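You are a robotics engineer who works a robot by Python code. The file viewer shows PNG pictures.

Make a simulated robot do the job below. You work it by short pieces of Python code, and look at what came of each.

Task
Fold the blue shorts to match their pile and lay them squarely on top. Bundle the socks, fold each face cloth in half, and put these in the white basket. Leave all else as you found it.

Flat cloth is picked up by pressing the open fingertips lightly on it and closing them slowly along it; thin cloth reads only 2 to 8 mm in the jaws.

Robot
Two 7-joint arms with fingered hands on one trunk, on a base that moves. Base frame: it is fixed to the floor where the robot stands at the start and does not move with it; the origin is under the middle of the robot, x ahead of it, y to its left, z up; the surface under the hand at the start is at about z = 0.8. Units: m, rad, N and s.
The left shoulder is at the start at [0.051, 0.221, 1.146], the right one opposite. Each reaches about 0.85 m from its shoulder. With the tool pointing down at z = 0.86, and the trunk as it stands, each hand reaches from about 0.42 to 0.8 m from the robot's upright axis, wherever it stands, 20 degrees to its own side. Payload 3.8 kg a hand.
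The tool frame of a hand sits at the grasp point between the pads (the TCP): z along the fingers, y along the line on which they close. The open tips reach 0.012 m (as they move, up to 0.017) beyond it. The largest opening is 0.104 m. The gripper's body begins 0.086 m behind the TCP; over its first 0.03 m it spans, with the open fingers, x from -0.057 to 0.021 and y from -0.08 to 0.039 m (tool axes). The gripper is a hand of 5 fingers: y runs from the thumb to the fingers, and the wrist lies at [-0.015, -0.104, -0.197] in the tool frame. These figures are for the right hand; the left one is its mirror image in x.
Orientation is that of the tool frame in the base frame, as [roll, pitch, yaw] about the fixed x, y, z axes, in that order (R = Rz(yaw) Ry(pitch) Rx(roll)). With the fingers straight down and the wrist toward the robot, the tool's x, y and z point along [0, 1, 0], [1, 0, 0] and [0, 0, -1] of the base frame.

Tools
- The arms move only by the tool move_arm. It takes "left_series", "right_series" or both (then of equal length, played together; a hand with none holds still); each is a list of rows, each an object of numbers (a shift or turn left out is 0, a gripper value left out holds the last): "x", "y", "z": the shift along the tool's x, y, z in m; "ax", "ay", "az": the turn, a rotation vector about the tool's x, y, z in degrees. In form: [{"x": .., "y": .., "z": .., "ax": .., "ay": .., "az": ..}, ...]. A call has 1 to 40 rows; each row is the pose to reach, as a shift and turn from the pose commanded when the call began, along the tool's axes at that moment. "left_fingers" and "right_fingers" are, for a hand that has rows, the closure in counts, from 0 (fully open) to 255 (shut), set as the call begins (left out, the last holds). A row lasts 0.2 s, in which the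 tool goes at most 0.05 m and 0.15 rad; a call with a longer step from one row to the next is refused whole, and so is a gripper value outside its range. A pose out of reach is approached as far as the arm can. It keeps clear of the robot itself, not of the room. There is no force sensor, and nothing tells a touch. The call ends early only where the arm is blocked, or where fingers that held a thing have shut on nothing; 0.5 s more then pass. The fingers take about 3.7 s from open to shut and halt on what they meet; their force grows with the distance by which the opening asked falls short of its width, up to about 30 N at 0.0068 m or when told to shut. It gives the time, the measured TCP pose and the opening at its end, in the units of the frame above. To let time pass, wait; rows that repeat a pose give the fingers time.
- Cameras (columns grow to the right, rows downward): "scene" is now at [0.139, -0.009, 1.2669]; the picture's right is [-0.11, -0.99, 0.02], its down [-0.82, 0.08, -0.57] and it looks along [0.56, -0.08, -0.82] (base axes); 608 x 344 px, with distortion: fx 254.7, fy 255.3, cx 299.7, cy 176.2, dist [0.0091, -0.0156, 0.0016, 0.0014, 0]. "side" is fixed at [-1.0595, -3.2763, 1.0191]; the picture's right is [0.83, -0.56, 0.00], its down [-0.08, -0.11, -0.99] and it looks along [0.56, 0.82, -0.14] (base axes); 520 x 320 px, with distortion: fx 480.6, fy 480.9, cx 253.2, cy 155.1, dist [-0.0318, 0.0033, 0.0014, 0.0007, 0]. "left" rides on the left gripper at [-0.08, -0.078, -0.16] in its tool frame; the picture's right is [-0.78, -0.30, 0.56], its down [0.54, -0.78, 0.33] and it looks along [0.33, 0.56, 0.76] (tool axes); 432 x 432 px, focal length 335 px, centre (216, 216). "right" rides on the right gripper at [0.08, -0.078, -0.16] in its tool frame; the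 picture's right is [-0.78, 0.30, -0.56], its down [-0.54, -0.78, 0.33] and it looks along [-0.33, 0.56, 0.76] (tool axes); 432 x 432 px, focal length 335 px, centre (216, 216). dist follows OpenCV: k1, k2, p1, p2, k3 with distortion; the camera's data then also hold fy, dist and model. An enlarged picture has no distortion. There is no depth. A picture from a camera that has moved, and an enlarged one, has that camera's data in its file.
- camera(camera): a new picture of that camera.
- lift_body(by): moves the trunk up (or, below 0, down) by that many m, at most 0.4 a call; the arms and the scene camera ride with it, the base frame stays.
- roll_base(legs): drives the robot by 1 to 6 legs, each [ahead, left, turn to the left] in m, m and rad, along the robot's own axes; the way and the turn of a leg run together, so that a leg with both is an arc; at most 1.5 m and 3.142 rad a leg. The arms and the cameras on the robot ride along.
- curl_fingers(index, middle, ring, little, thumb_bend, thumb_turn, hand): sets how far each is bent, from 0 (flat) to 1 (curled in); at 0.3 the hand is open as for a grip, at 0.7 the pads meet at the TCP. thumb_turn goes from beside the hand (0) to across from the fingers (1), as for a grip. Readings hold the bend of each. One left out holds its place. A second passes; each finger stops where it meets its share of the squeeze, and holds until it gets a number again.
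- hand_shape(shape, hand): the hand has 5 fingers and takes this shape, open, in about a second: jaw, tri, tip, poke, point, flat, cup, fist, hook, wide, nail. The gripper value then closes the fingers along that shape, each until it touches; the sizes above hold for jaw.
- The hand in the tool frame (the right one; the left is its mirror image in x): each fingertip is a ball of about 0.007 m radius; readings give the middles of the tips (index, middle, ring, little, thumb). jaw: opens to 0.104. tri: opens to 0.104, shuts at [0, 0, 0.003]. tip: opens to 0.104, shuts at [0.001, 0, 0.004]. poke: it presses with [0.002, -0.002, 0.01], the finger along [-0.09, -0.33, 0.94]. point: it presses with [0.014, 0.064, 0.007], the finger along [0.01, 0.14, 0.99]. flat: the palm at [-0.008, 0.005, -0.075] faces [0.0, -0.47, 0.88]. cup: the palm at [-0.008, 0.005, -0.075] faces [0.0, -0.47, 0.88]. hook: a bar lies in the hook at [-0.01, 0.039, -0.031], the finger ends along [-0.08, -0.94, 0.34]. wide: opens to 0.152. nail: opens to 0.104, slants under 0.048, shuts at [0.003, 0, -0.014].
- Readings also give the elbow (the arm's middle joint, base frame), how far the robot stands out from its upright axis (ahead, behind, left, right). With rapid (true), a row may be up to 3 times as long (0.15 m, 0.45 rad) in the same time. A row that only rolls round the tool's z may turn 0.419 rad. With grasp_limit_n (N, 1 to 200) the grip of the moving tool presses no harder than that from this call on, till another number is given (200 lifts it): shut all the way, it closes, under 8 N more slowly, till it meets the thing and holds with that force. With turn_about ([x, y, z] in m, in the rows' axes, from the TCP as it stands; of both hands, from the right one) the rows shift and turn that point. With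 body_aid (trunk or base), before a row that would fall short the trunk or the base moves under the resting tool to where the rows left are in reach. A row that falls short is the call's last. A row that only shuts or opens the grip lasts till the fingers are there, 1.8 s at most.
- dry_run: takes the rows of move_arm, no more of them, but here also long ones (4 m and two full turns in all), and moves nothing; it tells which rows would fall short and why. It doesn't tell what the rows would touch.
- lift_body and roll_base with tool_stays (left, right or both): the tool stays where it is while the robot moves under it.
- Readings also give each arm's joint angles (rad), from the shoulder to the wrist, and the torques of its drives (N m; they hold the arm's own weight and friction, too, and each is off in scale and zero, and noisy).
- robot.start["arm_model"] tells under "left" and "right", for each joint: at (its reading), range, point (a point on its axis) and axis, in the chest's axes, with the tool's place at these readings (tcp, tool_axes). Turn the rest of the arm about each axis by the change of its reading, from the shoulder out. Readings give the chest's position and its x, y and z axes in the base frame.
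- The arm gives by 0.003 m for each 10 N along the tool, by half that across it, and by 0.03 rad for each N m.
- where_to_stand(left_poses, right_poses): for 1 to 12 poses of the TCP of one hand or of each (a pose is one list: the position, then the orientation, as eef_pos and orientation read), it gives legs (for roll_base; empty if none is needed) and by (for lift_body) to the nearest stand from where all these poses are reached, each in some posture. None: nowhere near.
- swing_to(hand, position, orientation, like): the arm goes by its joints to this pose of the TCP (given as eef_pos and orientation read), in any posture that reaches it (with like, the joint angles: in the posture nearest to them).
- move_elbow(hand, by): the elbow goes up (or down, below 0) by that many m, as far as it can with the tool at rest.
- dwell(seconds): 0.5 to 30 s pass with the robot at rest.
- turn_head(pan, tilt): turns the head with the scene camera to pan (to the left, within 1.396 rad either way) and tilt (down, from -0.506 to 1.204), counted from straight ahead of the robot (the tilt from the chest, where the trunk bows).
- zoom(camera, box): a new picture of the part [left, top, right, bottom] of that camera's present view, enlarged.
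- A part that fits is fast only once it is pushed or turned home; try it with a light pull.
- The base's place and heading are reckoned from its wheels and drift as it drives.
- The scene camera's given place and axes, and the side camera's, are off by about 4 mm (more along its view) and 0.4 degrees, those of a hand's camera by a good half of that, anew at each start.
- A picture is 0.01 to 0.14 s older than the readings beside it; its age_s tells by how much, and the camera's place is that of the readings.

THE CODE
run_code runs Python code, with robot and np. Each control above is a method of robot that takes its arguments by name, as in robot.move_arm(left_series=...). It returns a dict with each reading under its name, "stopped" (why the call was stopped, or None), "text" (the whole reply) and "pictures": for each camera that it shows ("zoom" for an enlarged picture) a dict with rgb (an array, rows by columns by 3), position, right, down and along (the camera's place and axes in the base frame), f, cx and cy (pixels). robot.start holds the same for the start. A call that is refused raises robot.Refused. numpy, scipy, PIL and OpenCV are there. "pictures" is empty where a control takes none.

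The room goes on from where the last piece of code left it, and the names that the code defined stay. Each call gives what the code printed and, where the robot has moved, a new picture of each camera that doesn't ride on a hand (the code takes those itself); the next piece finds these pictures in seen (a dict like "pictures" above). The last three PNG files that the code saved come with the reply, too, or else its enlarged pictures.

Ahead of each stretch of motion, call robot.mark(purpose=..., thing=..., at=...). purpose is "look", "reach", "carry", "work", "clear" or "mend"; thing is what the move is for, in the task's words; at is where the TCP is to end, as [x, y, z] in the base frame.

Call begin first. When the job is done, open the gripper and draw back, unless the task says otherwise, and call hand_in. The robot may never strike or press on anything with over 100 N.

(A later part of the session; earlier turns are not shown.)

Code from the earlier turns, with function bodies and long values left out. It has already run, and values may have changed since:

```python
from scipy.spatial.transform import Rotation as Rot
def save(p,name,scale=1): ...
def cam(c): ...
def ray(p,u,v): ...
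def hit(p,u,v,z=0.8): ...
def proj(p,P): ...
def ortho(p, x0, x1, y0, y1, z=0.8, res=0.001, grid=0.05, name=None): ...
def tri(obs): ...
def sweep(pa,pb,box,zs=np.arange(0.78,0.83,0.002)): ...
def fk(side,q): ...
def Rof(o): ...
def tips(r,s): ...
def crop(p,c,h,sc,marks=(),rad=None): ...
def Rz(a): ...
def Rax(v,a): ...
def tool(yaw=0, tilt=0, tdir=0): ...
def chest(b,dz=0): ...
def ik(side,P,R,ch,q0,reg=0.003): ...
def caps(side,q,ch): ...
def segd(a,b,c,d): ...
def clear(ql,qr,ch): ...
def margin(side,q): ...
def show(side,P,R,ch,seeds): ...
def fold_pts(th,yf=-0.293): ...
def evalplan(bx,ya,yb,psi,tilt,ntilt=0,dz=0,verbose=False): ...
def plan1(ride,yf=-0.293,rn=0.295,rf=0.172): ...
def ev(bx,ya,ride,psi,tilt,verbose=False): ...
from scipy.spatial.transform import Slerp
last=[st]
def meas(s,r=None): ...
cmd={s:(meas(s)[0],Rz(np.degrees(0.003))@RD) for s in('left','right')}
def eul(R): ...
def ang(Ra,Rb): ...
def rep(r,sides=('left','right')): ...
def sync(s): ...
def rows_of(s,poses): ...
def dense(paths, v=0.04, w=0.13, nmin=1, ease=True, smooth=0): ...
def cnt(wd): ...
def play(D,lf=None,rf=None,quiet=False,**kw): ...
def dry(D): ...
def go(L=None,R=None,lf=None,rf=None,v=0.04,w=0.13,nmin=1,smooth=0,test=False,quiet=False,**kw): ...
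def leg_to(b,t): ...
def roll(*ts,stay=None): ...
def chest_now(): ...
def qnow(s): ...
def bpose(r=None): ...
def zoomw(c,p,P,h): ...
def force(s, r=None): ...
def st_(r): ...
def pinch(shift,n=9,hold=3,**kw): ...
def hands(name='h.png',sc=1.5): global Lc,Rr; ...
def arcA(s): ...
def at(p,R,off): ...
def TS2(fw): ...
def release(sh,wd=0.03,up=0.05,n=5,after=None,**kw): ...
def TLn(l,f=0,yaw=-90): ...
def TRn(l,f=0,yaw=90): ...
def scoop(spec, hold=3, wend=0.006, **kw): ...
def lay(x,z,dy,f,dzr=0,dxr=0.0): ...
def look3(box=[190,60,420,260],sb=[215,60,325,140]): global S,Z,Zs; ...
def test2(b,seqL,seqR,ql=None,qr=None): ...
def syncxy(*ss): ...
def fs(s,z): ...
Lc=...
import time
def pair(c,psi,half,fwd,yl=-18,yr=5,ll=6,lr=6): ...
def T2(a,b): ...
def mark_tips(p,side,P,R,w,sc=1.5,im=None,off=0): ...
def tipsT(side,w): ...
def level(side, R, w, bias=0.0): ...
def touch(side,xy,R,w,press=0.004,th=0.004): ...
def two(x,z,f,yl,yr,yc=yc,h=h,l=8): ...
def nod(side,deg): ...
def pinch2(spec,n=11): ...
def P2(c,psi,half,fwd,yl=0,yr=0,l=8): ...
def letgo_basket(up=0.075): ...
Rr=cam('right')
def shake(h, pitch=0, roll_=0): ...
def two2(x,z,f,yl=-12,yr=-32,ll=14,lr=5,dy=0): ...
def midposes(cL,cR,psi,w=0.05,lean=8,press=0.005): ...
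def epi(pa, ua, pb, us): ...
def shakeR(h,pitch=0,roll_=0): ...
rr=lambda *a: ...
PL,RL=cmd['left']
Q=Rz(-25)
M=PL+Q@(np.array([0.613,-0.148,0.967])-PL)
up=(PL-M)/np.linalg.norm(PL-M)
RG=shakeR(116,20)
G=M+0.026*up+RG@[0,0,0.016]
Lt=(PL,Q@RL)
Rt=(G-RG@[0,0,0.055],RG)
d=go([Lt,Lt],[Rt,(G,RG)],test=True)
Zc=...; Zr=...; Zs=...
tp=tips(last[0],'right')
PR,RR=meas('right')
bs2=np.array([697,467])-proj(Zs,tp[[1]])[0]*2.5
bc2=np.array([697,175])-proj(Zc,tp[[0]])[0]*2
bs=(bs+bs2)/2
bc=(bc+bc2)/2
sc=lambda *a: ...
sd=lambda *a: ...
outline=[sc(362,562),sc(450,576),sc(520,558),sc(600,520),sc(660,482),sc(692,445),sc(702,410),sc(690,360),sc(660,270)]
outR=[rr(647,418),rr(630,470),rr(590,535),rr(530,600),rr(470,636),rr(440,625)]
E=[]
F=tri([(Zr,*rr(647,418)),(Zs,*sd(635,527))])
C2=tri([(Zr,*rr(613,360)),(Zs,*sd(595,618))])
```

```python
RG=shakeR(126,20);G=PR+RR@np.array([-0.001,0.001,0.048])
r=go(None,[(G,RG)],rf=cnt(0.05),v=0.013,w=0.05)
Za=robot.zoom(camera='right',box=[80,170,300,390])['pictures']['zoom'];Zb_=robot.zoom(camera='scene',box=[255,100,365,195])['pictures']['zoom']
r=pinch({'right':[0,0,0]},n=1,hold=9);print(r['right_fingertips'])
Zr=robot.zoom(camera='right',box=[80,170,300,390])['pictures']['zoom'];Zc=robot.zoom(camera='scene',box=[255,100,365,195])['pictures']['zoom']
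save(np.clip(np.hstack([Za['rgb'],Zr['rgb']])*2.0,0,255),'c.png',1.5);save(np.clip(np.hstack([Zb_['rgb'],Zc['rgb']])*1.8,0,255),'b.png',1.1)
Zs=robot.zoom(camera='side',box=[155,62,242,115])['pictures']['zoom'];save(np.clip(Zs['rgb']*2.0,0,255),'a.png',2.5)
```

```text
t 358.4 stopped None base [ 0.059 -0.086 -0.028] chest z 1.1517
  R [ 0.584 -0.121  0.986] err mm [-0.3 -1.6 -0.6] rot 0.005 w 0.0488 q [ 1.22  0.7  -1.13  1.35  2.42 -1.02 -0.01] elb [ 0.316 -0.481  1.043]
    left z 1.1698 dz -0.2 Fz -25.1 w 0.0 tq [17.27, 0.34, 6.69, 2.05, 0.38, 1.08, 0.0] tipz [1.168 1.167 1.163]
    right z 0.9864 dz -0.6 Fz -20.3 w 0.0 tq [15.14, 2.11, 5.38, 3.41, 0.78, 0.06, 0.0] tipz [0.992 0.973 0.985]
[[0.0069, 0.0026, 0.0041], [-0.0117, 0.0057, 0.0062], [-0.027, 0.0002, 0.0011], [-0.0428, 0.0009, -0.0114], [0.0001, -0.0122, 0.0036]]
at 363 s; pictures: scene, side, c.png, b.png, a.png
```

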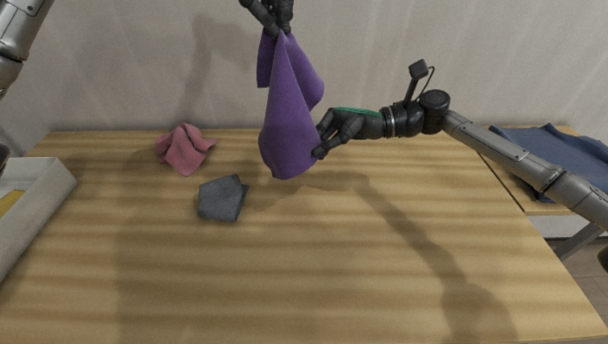

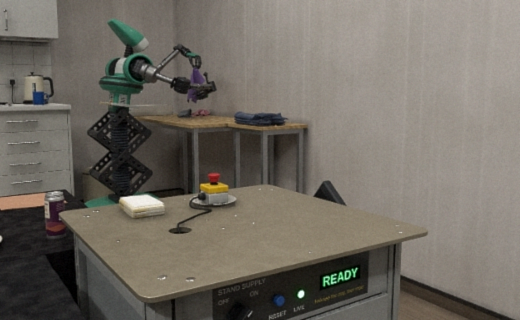

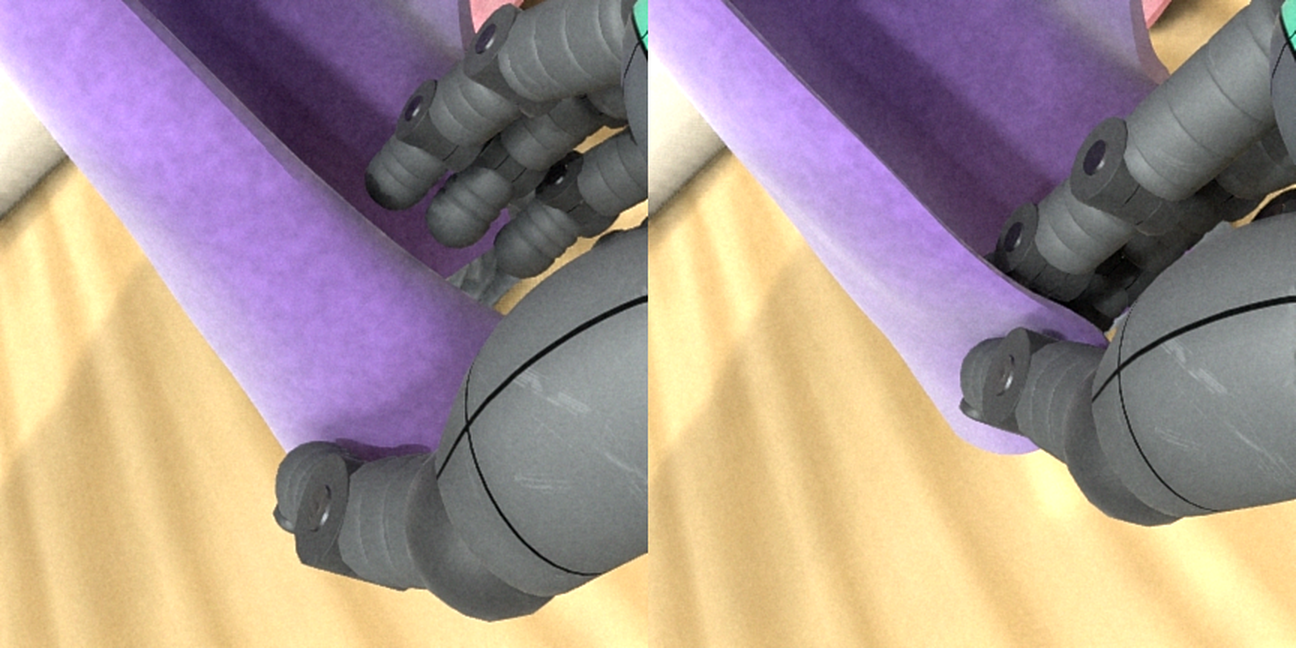

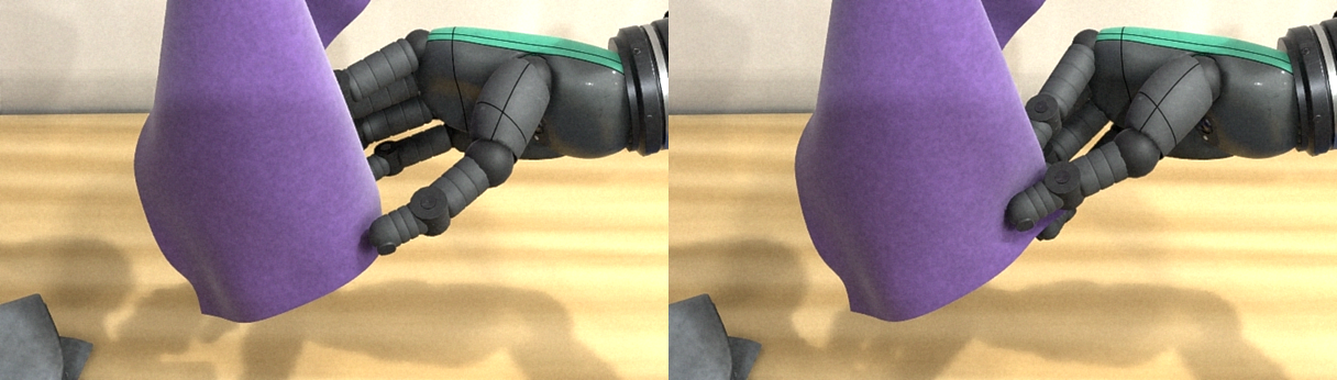

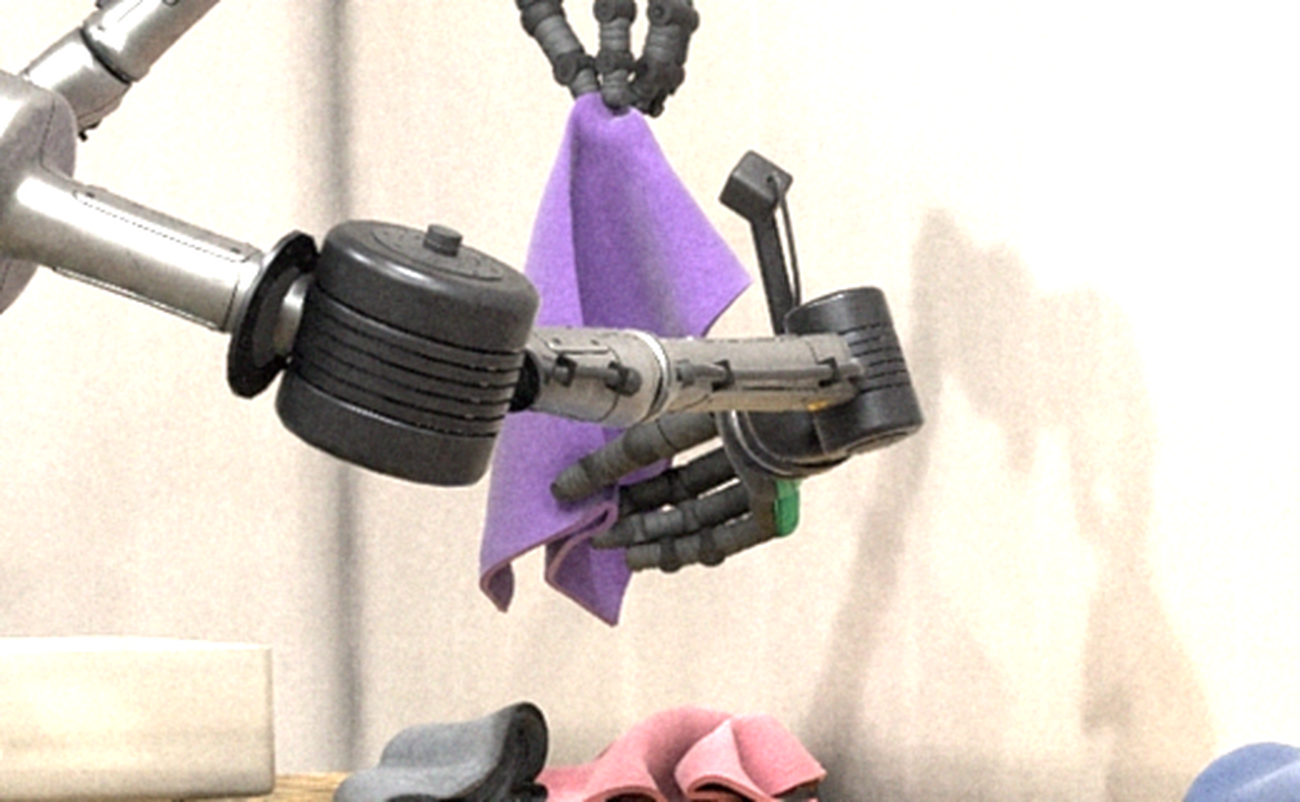

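```python
a,b=P2((0.60,-0.15,1.05),8,0.102,18,-3,0)
sl=Slerp([0,1],Rot.from_matrix([cmd['left'][1],a[1]]));sr=Slerp([0,1],Rot.from_matrix([cmd['right'][1],b[1]]))
Lw=[((0.622,-0.06,1.148),sl(0.3).as_matrix()),((0.607,-0.052,1.105),sl(0.65).as_matrix()),a]
Rw=[((0.588,-0.175,0.992),sr(0.3).as_matrix()),((0.598,-0.228,1.015),sr(0.65).as_matrix()),b]
print([np.linalg.norm(np.array(x[0])-y[0]).round(3) for x,y in zip(Lw,Rw)])
test2(np.r_[bpose()[:2],np.degrees(bpose()[2])],Lw,Rw,np.array(last[0]['left_joint angles']),np.array(last[0]['right_joint angles']))
d=go(Lw,Rw,test=True,smooth=1)
if 'every row is in reach' in d['text']:
    robot.mark(purpose='work',thing='purple face cloth',at=a[0].tolist())
    r=go(Lw,Rw,v=0.025,w=0.11,smooth=1)
    for s in cmd: print(s,r[s+'_fingertips'])
    hands()
    Z=robot.zoom(camera='scene',box=[220,50,450,230])['pictures']['zoom'];save(np.clip(Z['rgb']*1.8,0,255),'a.png',2)
    Zs=robot.zoom(camera='side',box=[165,70,252,123])['pictures']['zoom'];save(np.clip(Zs['rgb']*1.9,0,255),'s.png',2.5)
```

```text
[np.float64(0.197), np.float64(0.198), np.float64(0.204)]
   [ 0.059 -0.086 -1.593] L [ 1.51  0.67 -0.85  1.75  1.35 -1.21  0.29] 0.0 R [ 1.35  0.96 -1.22  1.65  2.13 -0.82  0.18] 0.0 [0.146 0.227]
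   [ 0.059 -0.086 -1.593] L [ 1.48  0.74 -0.97  2.02  0.92 -1.32  0.88] 0.0 R [ 1.58  1.14 -1.36  1.92  1.59 -0.75  0.59] 0.0 [0.149 0.203]
   [ 0.059 -0.086 -1.593] L [ 1.45  0.65 -1.13  2.15  0.57 -1.66  1.36] 0.0 R [ 1.73  1.11 -1.4   2.09  1.01 -0.99  0.99] 0.0 [0.039 0.16 ]
11 rows: every row is in reach
left fingertips at the last pose, as now bent (base frame): [[0.591, -0.058, 1.047], [0.59, -0.041, 1.047], [0.585, -0.023, 1.046], [0.581, -0.007, 1.056], [0.576, -0.055, 1.043]]
right fingertips at the last pose, as now bent (base frame): [[0.617, -0.244, 1.053], [0.624, -0.262, 1.05], [0.619, -0.278, 1.051], [0.619, -0.296, 1.061], [0.604, -0.253, 1.048]]
t 365.7 stopped None base [ 0.059 -0.086 -0.028] chest z 1.1513
  L [ 0.585 -0.051  1.05 ] err mm [-0.4 -1.9 -0.1] rot 0.009 w 0.0 q [ 1.44  0.64 -1.12  2.14  0.56 -1.66  1.35] elb [0.364 0.28  1.09 ]
  R [ 0.614 -0.252  1.056] err mm [-0.1 -1.1 -0.2] rot 0.006 w 0.0 q [ 1.68  1.12 -1.35  2.08  1.01 -1.    0.97] elb [ 0.251 -0.562  1.147]
left [[-0.0065, 0.0043, 0.0037], [0.0079, 0.0056, 0.0042], [0.0283, -0.0002, 0.0017], [0.0429, 0.0012, -0.0119], [-0.0007, -0.0116, 0.0032]]
right [[0.0069, 0.0026, 0.0041], [-0.0112, 0.0077, 0.0056], [-0.027, 0.0002, 0.0011], [-0.0428, 0.0009, -0.0114], [-0.0007, -0.012, 0.0031]]
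at 367 s; pictures: scene, side, h.png, a.png, s.png
```

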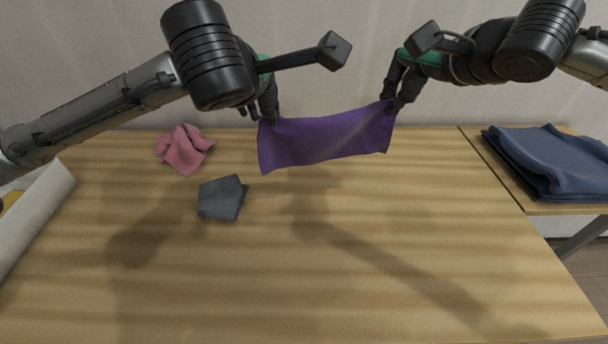

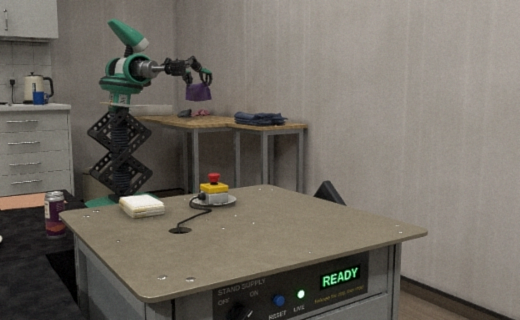

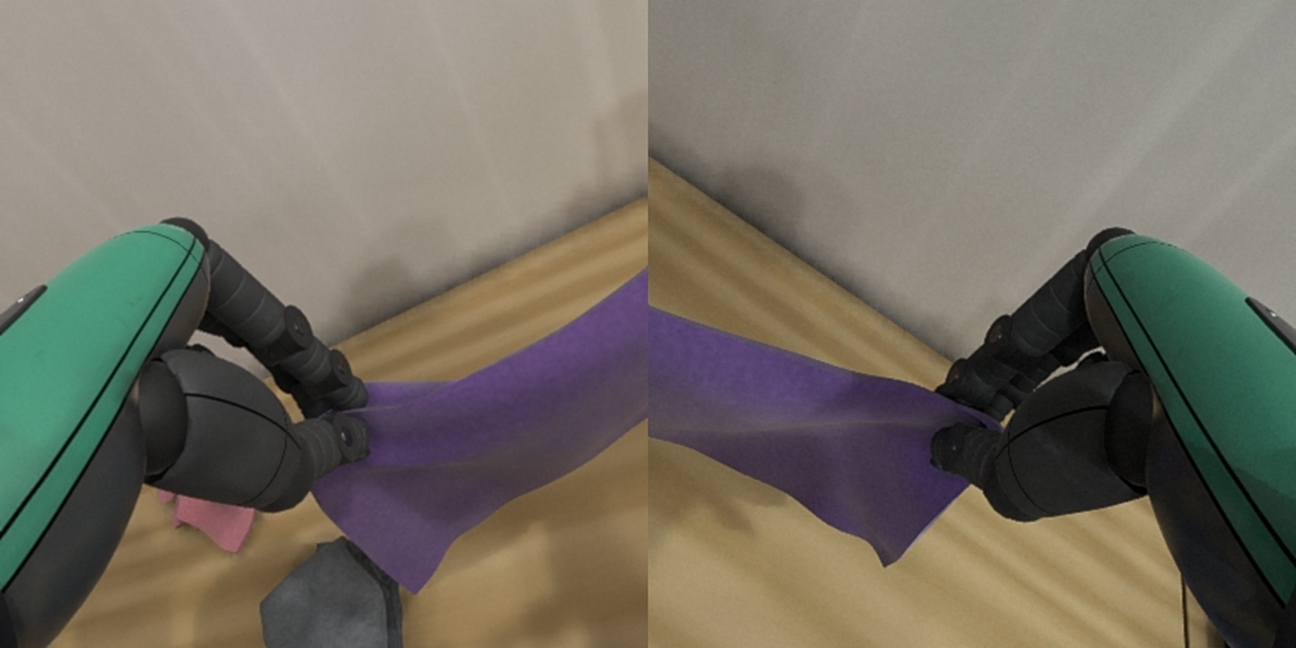

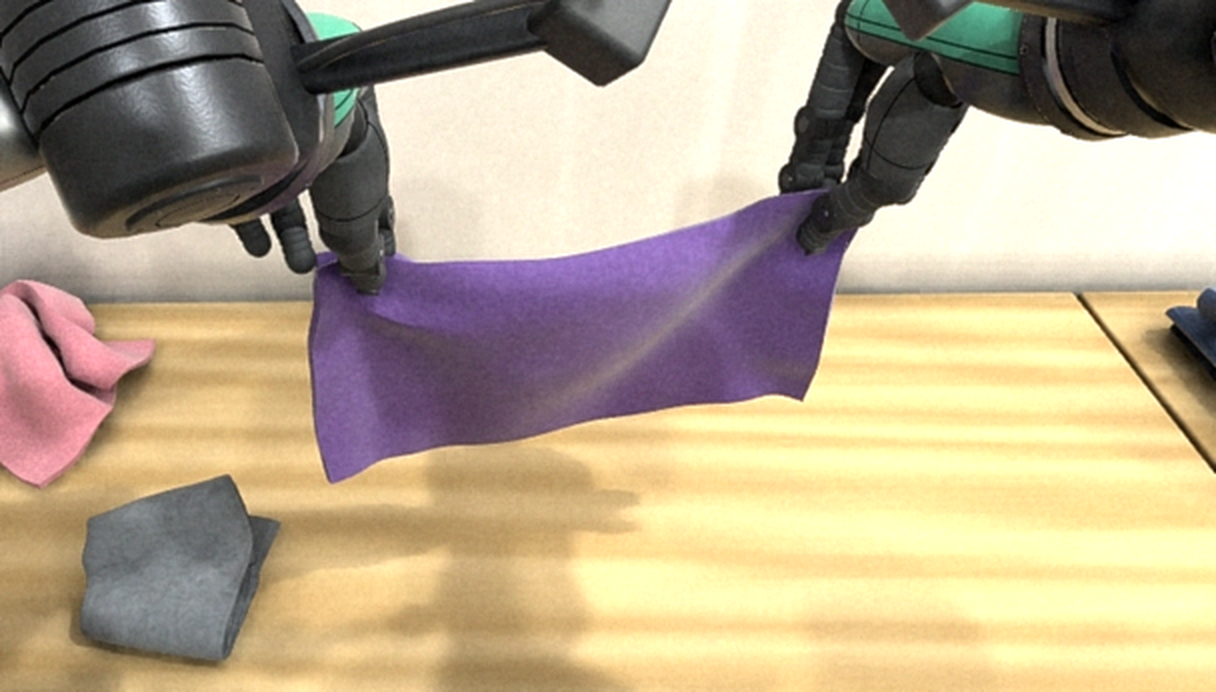

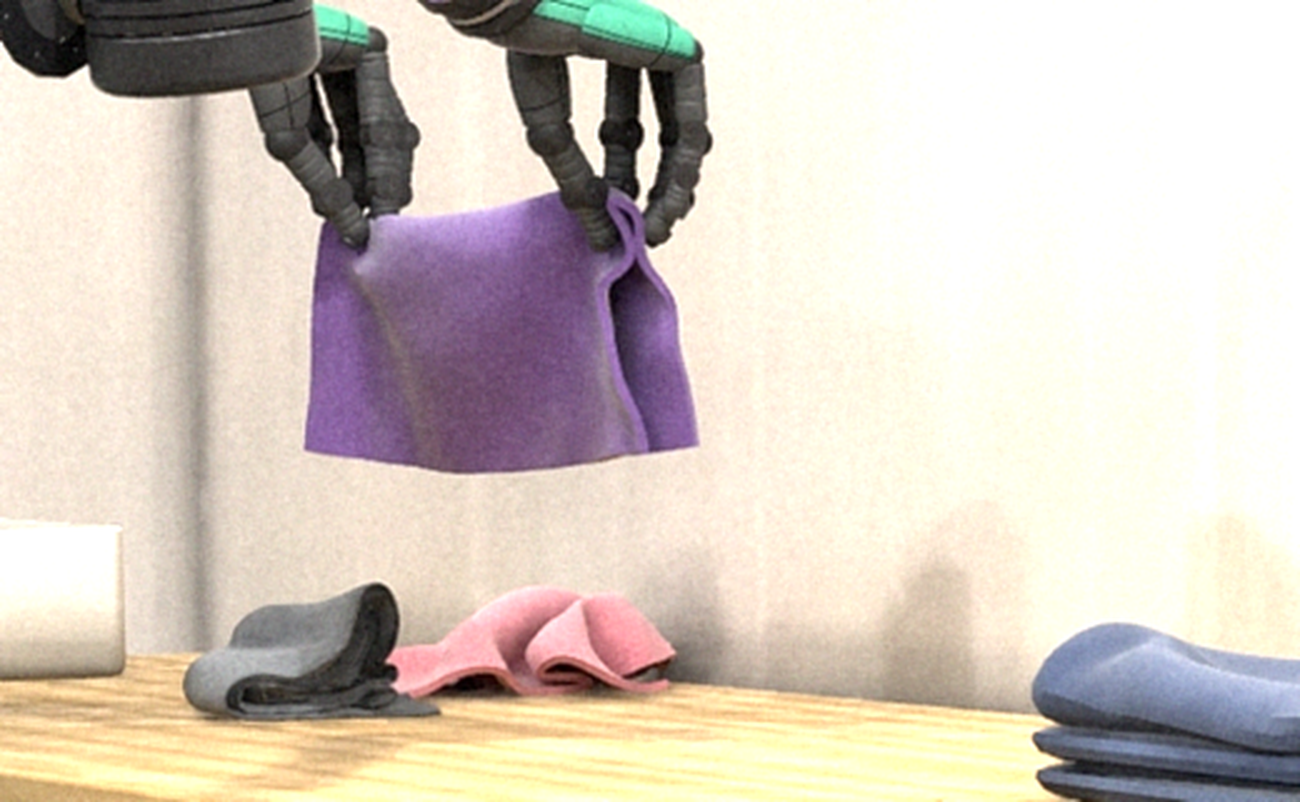

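```python
robot.mark(purpose='carry',thing='purple face cloth',at=[0.40,0.58,0.865])
r=roll((0.085,0.075,57))
for s in cmd: print(s,r[s+'_fingertips'])
hands()
B=(0.28,0.74,0.42,0.78)
Zb=robot.zoom(camera='scene',box=[230,85,430,235])['pictures']['zoom']
o=np.hstack([ortho(Zb,*B,0.885,0.0009),ortho(Lc,*B,0.882,0.0009),ortho(Rr,*B,0.89,0.0009)]);save(np.clip(o*1.3,0,255),'b.png',1.2)
```

```text
t 370.2 stopped None base [0.083 0.075 1.048] chest z 1.1511
  L [0.302 0.555 1.05 ] err mm [ 1.7 -1.   0.3] rot 0.006 w 0.0 q [ 1.44  0.64 -1.12  2.14  0.56 -1.67  1.36] elb [-0.092  0.517  1.09 ]
  R [0.494 0.485 1.056] err mm [ 1.7 -0.1 -0.4] rot 0.005 w 0.0 q [ 1.68  1.12 -1.35  2.09  1.   -1.    0.98] elb [0.593 0.017 1.147]
left [[-0.0066, 0.0024, 0.0046], [0.0068, 0.0068, 0.0056], [0.0283, -0.0002, 0.0017], [0.0429, 0.0012, -0.0119], [0.0022, -0.0115, 0.0028]]
right [[0.0065, 0.0042, 0.0046], [-0.0125, 0.0061, 0.0054], [-0.027, 0.0002, 0.0011], [-0.0428, 0.0009, -0.0114], [0.0022, -0.0108, 0.0041]]
at 370 s; pictures: scene, side, h.png, b.png
```

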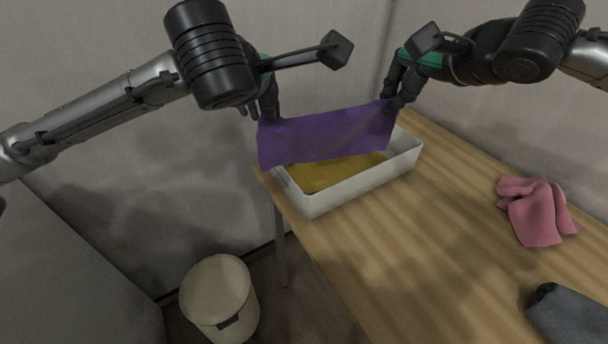

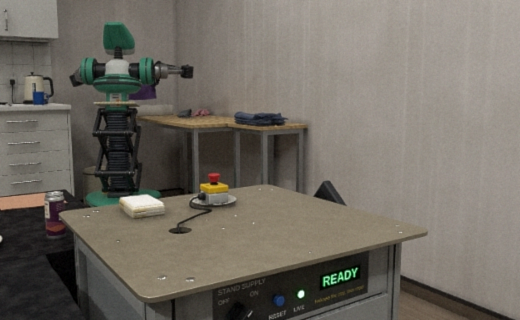

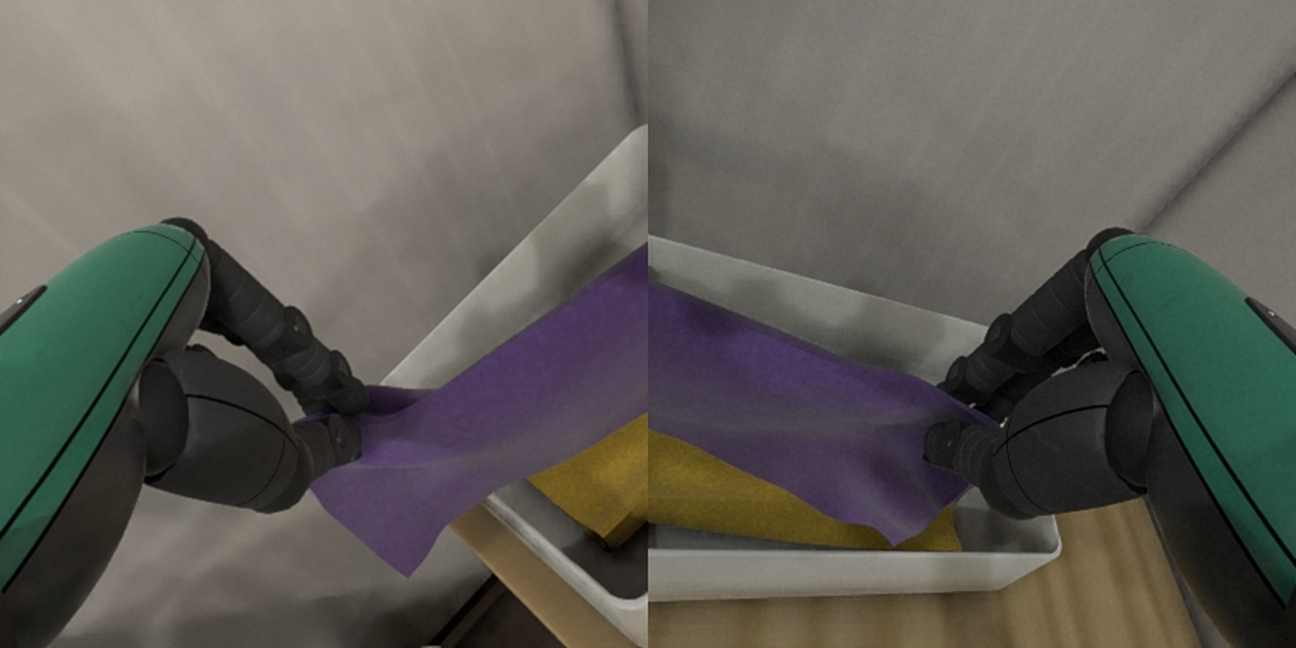

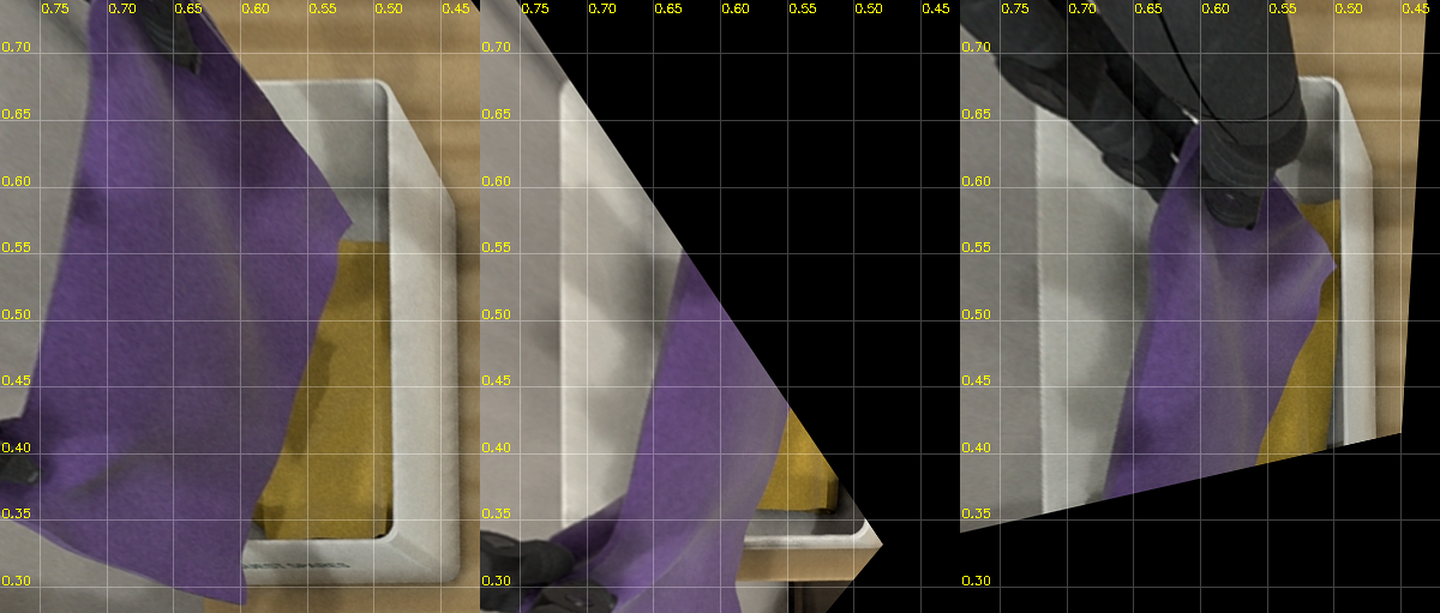

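```python
xb=0.504
seq=[P2((0.485,0.62,1.045),84,0.103,30,-4,0),P2((xb,0.655,0.998),88,0.103,35,-4,0),P2((xb,0.69,0.955),88,0.103,39,-4,0)]
seq2=[P2((xb,0.665,0.928),88,0.103,33,-5,2,7),P2((xb,0.62,0.893),88,0.102,21,-8,6,6),P2((xb,0.572,0.862),88,0.101,9,-11,9,4)]
Lw=[s[0] for s in seq+seq2];Rw=[s[1] for s in seq+seq2]
d=go(Lw,Rw,test=True,smooth=1)
if 'every row is in reach' in d['text']:
    r=go(Lw[:3],Rw[:3],v=0.025,smooth=1)
    for s in cmd: print(s,r[s+'_fingertips'])
    hands();Zb=robot.zoom(camera='scene',box=[240,85,440,235])['pictures']['zoom'];save(np.clip(Zb['rgb']*1.5,0,255),'a.png',2)
    Zs=robot.zoom(camera='side',box=[110,70,197,123])['pictures']['zoom'];save(np.clip(Zs['rgb']*1.6,0,255),'s.png',2)
```

```text
13 rows: every row is in reach
left fingertips at the last pose, as now bent (base frame): [[0.413, 0.576, 0.859], [0.4, 0.583, 0.858], [0.378, 0.581, 0.86], [0.363, 0.583, 0.873], [0.401, 0.564, 0.858]]
right fingertips at the last pose, as now bent (base frame): [[0.598, 0.573, 0.864], [0.616, 0.578, 0.862], [0.632, 0.573, 0.866], [0.649, 0.574, 0.878], [0.605, 0.559, 0.862]]
t 374.1 stopped None base [0.083 0.075 1.048] chest z 1.1507
  L [0.403 0.693 0.955] err mm [ 1.4 -0.7  0.1] rot 0.009 w 0.0 q [ 1.41  0.25 -1.47  1.39 -0.06 -1.46  1.65] elb [0.018 0.492 1.061]
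  R [0.608 0.686 0.961] err mm [ 1.1 -0.   0.3] rot 0.006 w 0.0 q [ 1.3   0.47 -0.96  0.82  1.96 -0.45 -0.87] elb [0.523 0.175 1.051]
left [[-0.0066, 0.0024, 0.0046], [0.012, 0.0091, 0.0058], [0.0283, -0.0002, 0.0017], [0.0429, 0.0012, -0.0119], [0.0045, -0.0092, 0.0022]]
right [[0.0069, 0.0044, 0.0051], [-0.0125, 0.0061, 0.0054], [-0.027, 0.0002, 0.0011], [-0.0428, 0.0009, -0.0114], [0.003, -0.0102, 0.0032]]
at 374 s; pictures: scene, side, h.png, a.png, s.png
```

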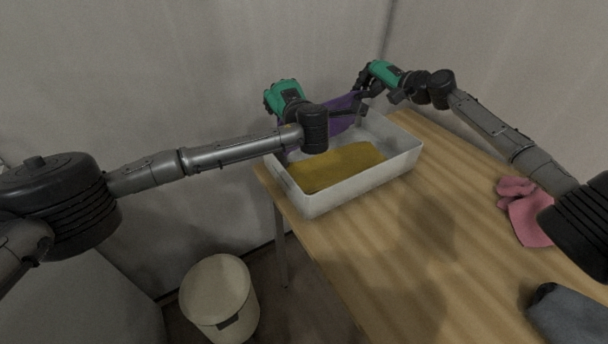

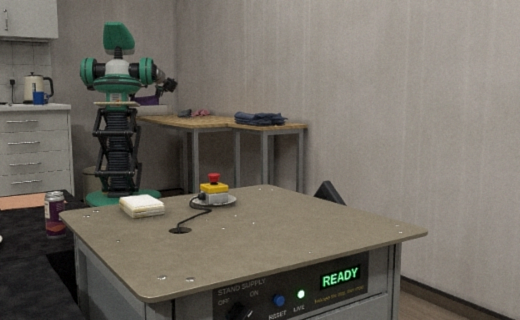

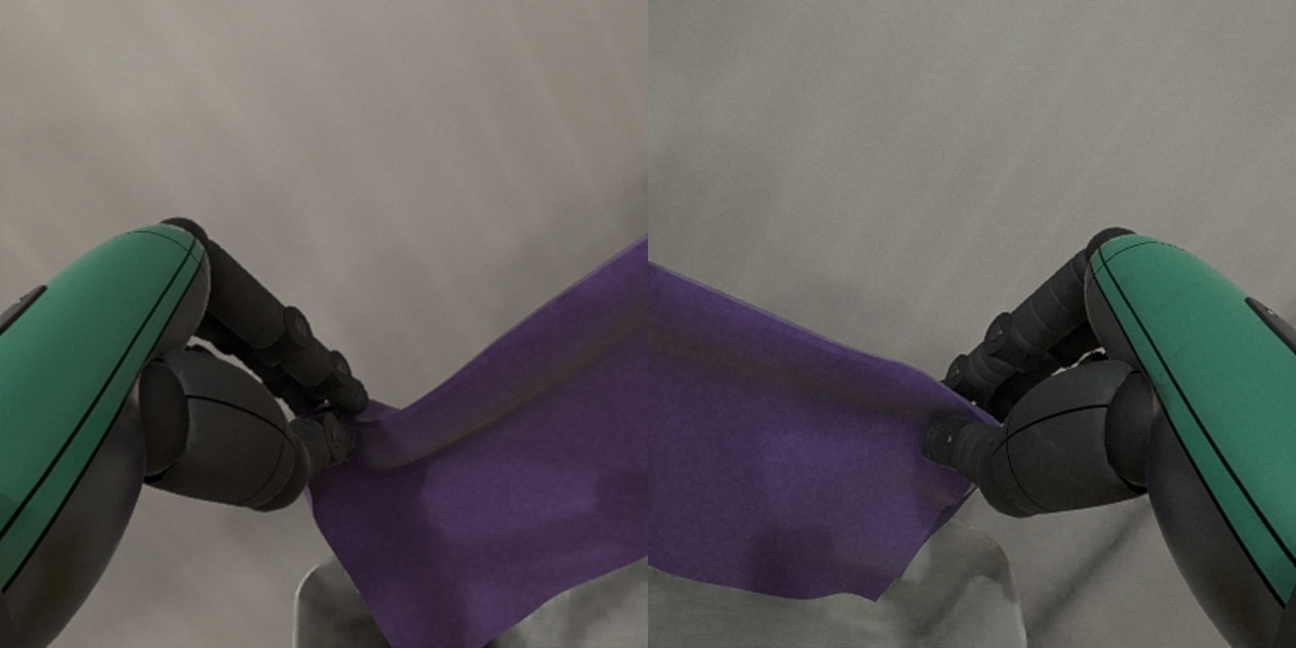

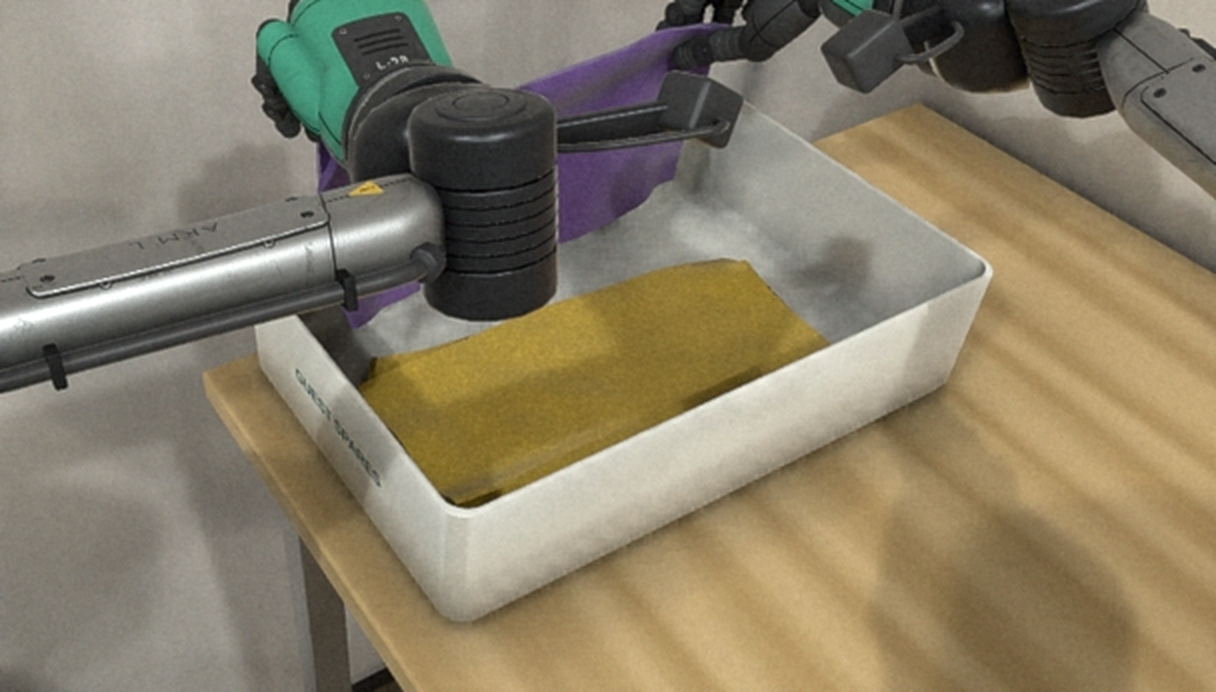

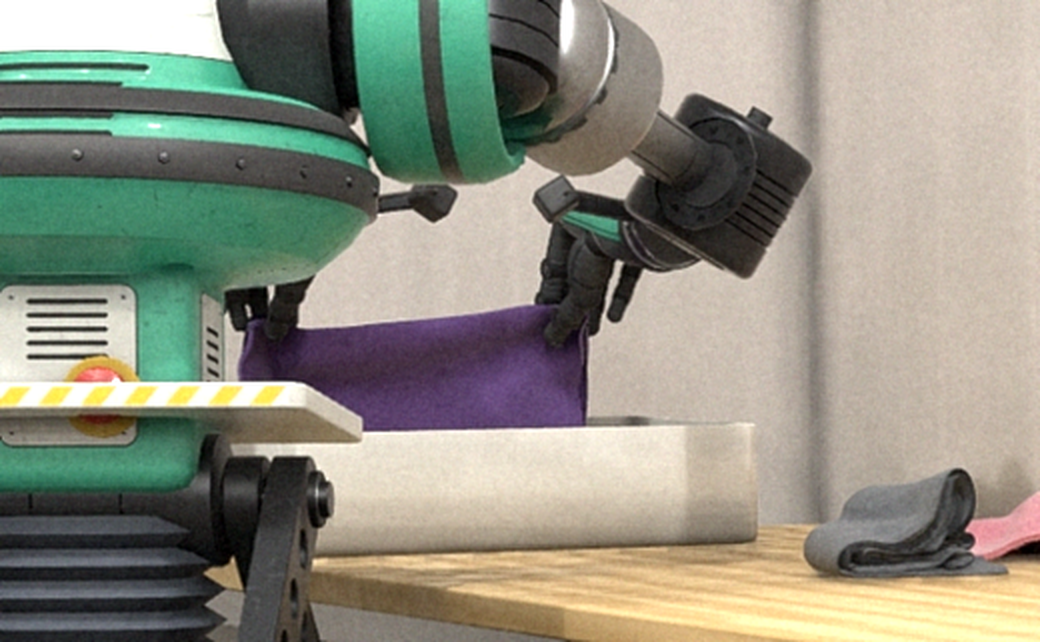

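```python
seq2=[P2((xb,0.675,0.925),88,0.103,35,-5,2,7),P2((xb,0.625,0.890),88,0.102,22,-8,6,6),P2((xb,0.575,0.860),88,0.101,9,-11,9,4)]
Lw=[s[0] for s in seq2];Rw=[(s[1][0]+[0,0.004*i,-0.005],s[1][1]) for i,s in enumerate(seq2)]
r=go(Lw,Rw,v=0.02,w=0.08,smooth=1);st_(r)
hands();Zb=robot.zoom(camera='scene',box=[240,85,440,235])['pictures']['zoom'];save(np.clip(Zb['rgb']*1.5,0,255),'a.png',2)
save(np.clip(np.hstack([Lc['rgb'],Rr['rgb']])*1.7,0,255),'h.png',1.5)
```

```text
t 376.7 stopped None base [0.083 0.075 1.048] chest z 1.1504
  L [0.405 0.577 0.86 ] err mm [ 1.8 -1.8  0.3] rot 0.007 w 0.0 q [ 1.29  0.21 -1.37  1.48  0.35 -1.53  1.51] elb [0.023 0.478 1.031]
  R [0.606 0.581 0.861] err mm [1.1 1.2 0.1] rot 0.008 w 0.0 q [ 1.39  0.67 -1.32  1.02  1.73 -0.74 -0.5 ] elb [0.556 0.133 1.074]
    left z 0.8603 dz 0.3 Fz -26.0 w 0.0 tq [16.26, -2.11, 7.05, 2.89, -0.82, 0.19, -0.03] tipz [0.857 0.857 0.856]
    right z 0.8611 dz 0.1 Fz -21.0 w 0.0 tq [16.56, 2.0, 5.12, 1.81, 0.32, 0.37, -0.01] tipz [0.857 0.857 0.855]
at 377 s; pictures: scene, side, a.png, h.png
```

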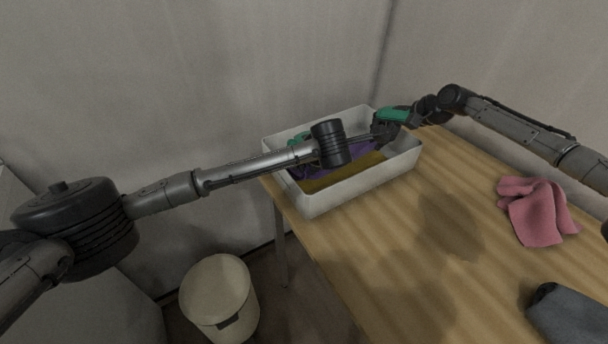

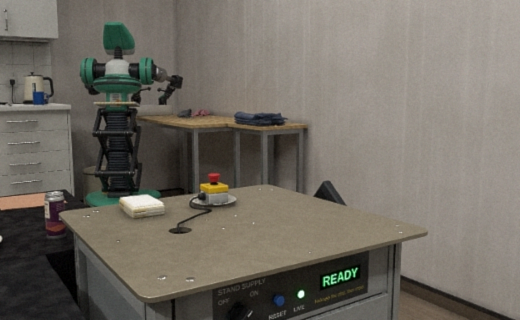

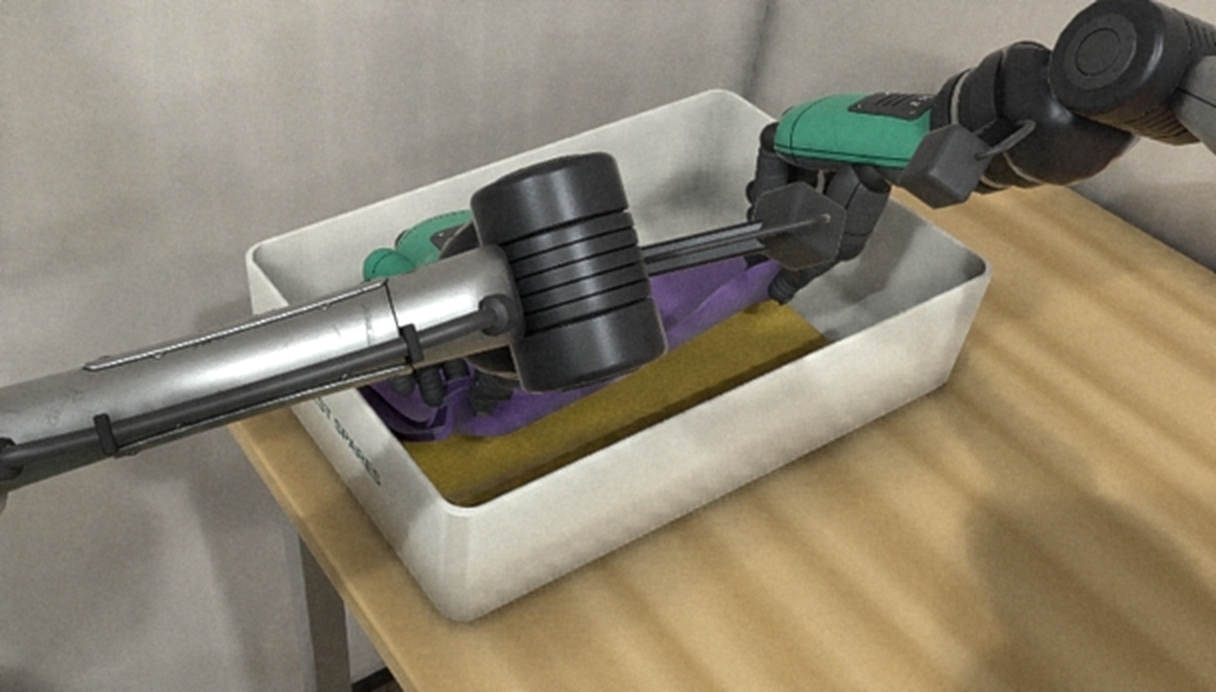

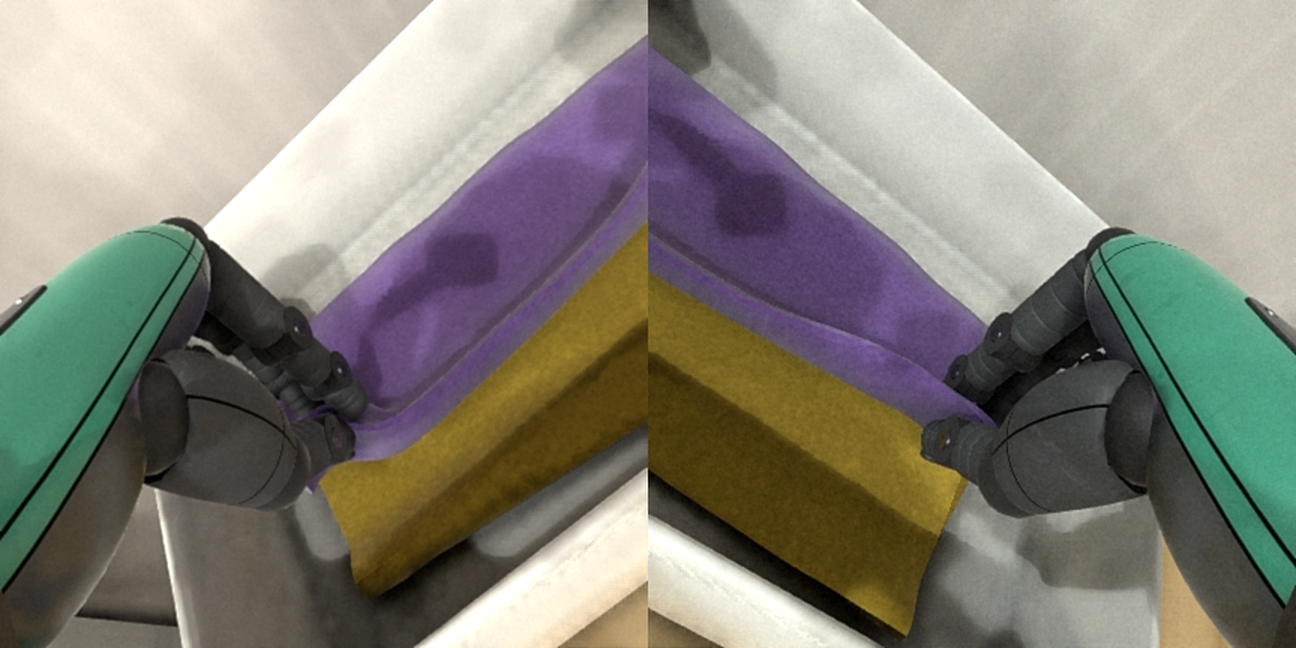

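```python
Z1=robot.zoom(camera='scene',box=[255,135,357,193])['pictures']['zoom'];save(np.clip(Z1['rgb']*2.4,0,255),'a.png',2)
B=(0.30,0.72,0.45,0.75)
o=np.hstack([ortho(Lc,*B,0.818,0.0008),ortho(Rr,*B,0.826,0.0008)]);save(np.clip(o*1.7,0,255),'b.png',1.4)
```

```text
at 377 s; pictures: a.png, b.png
```

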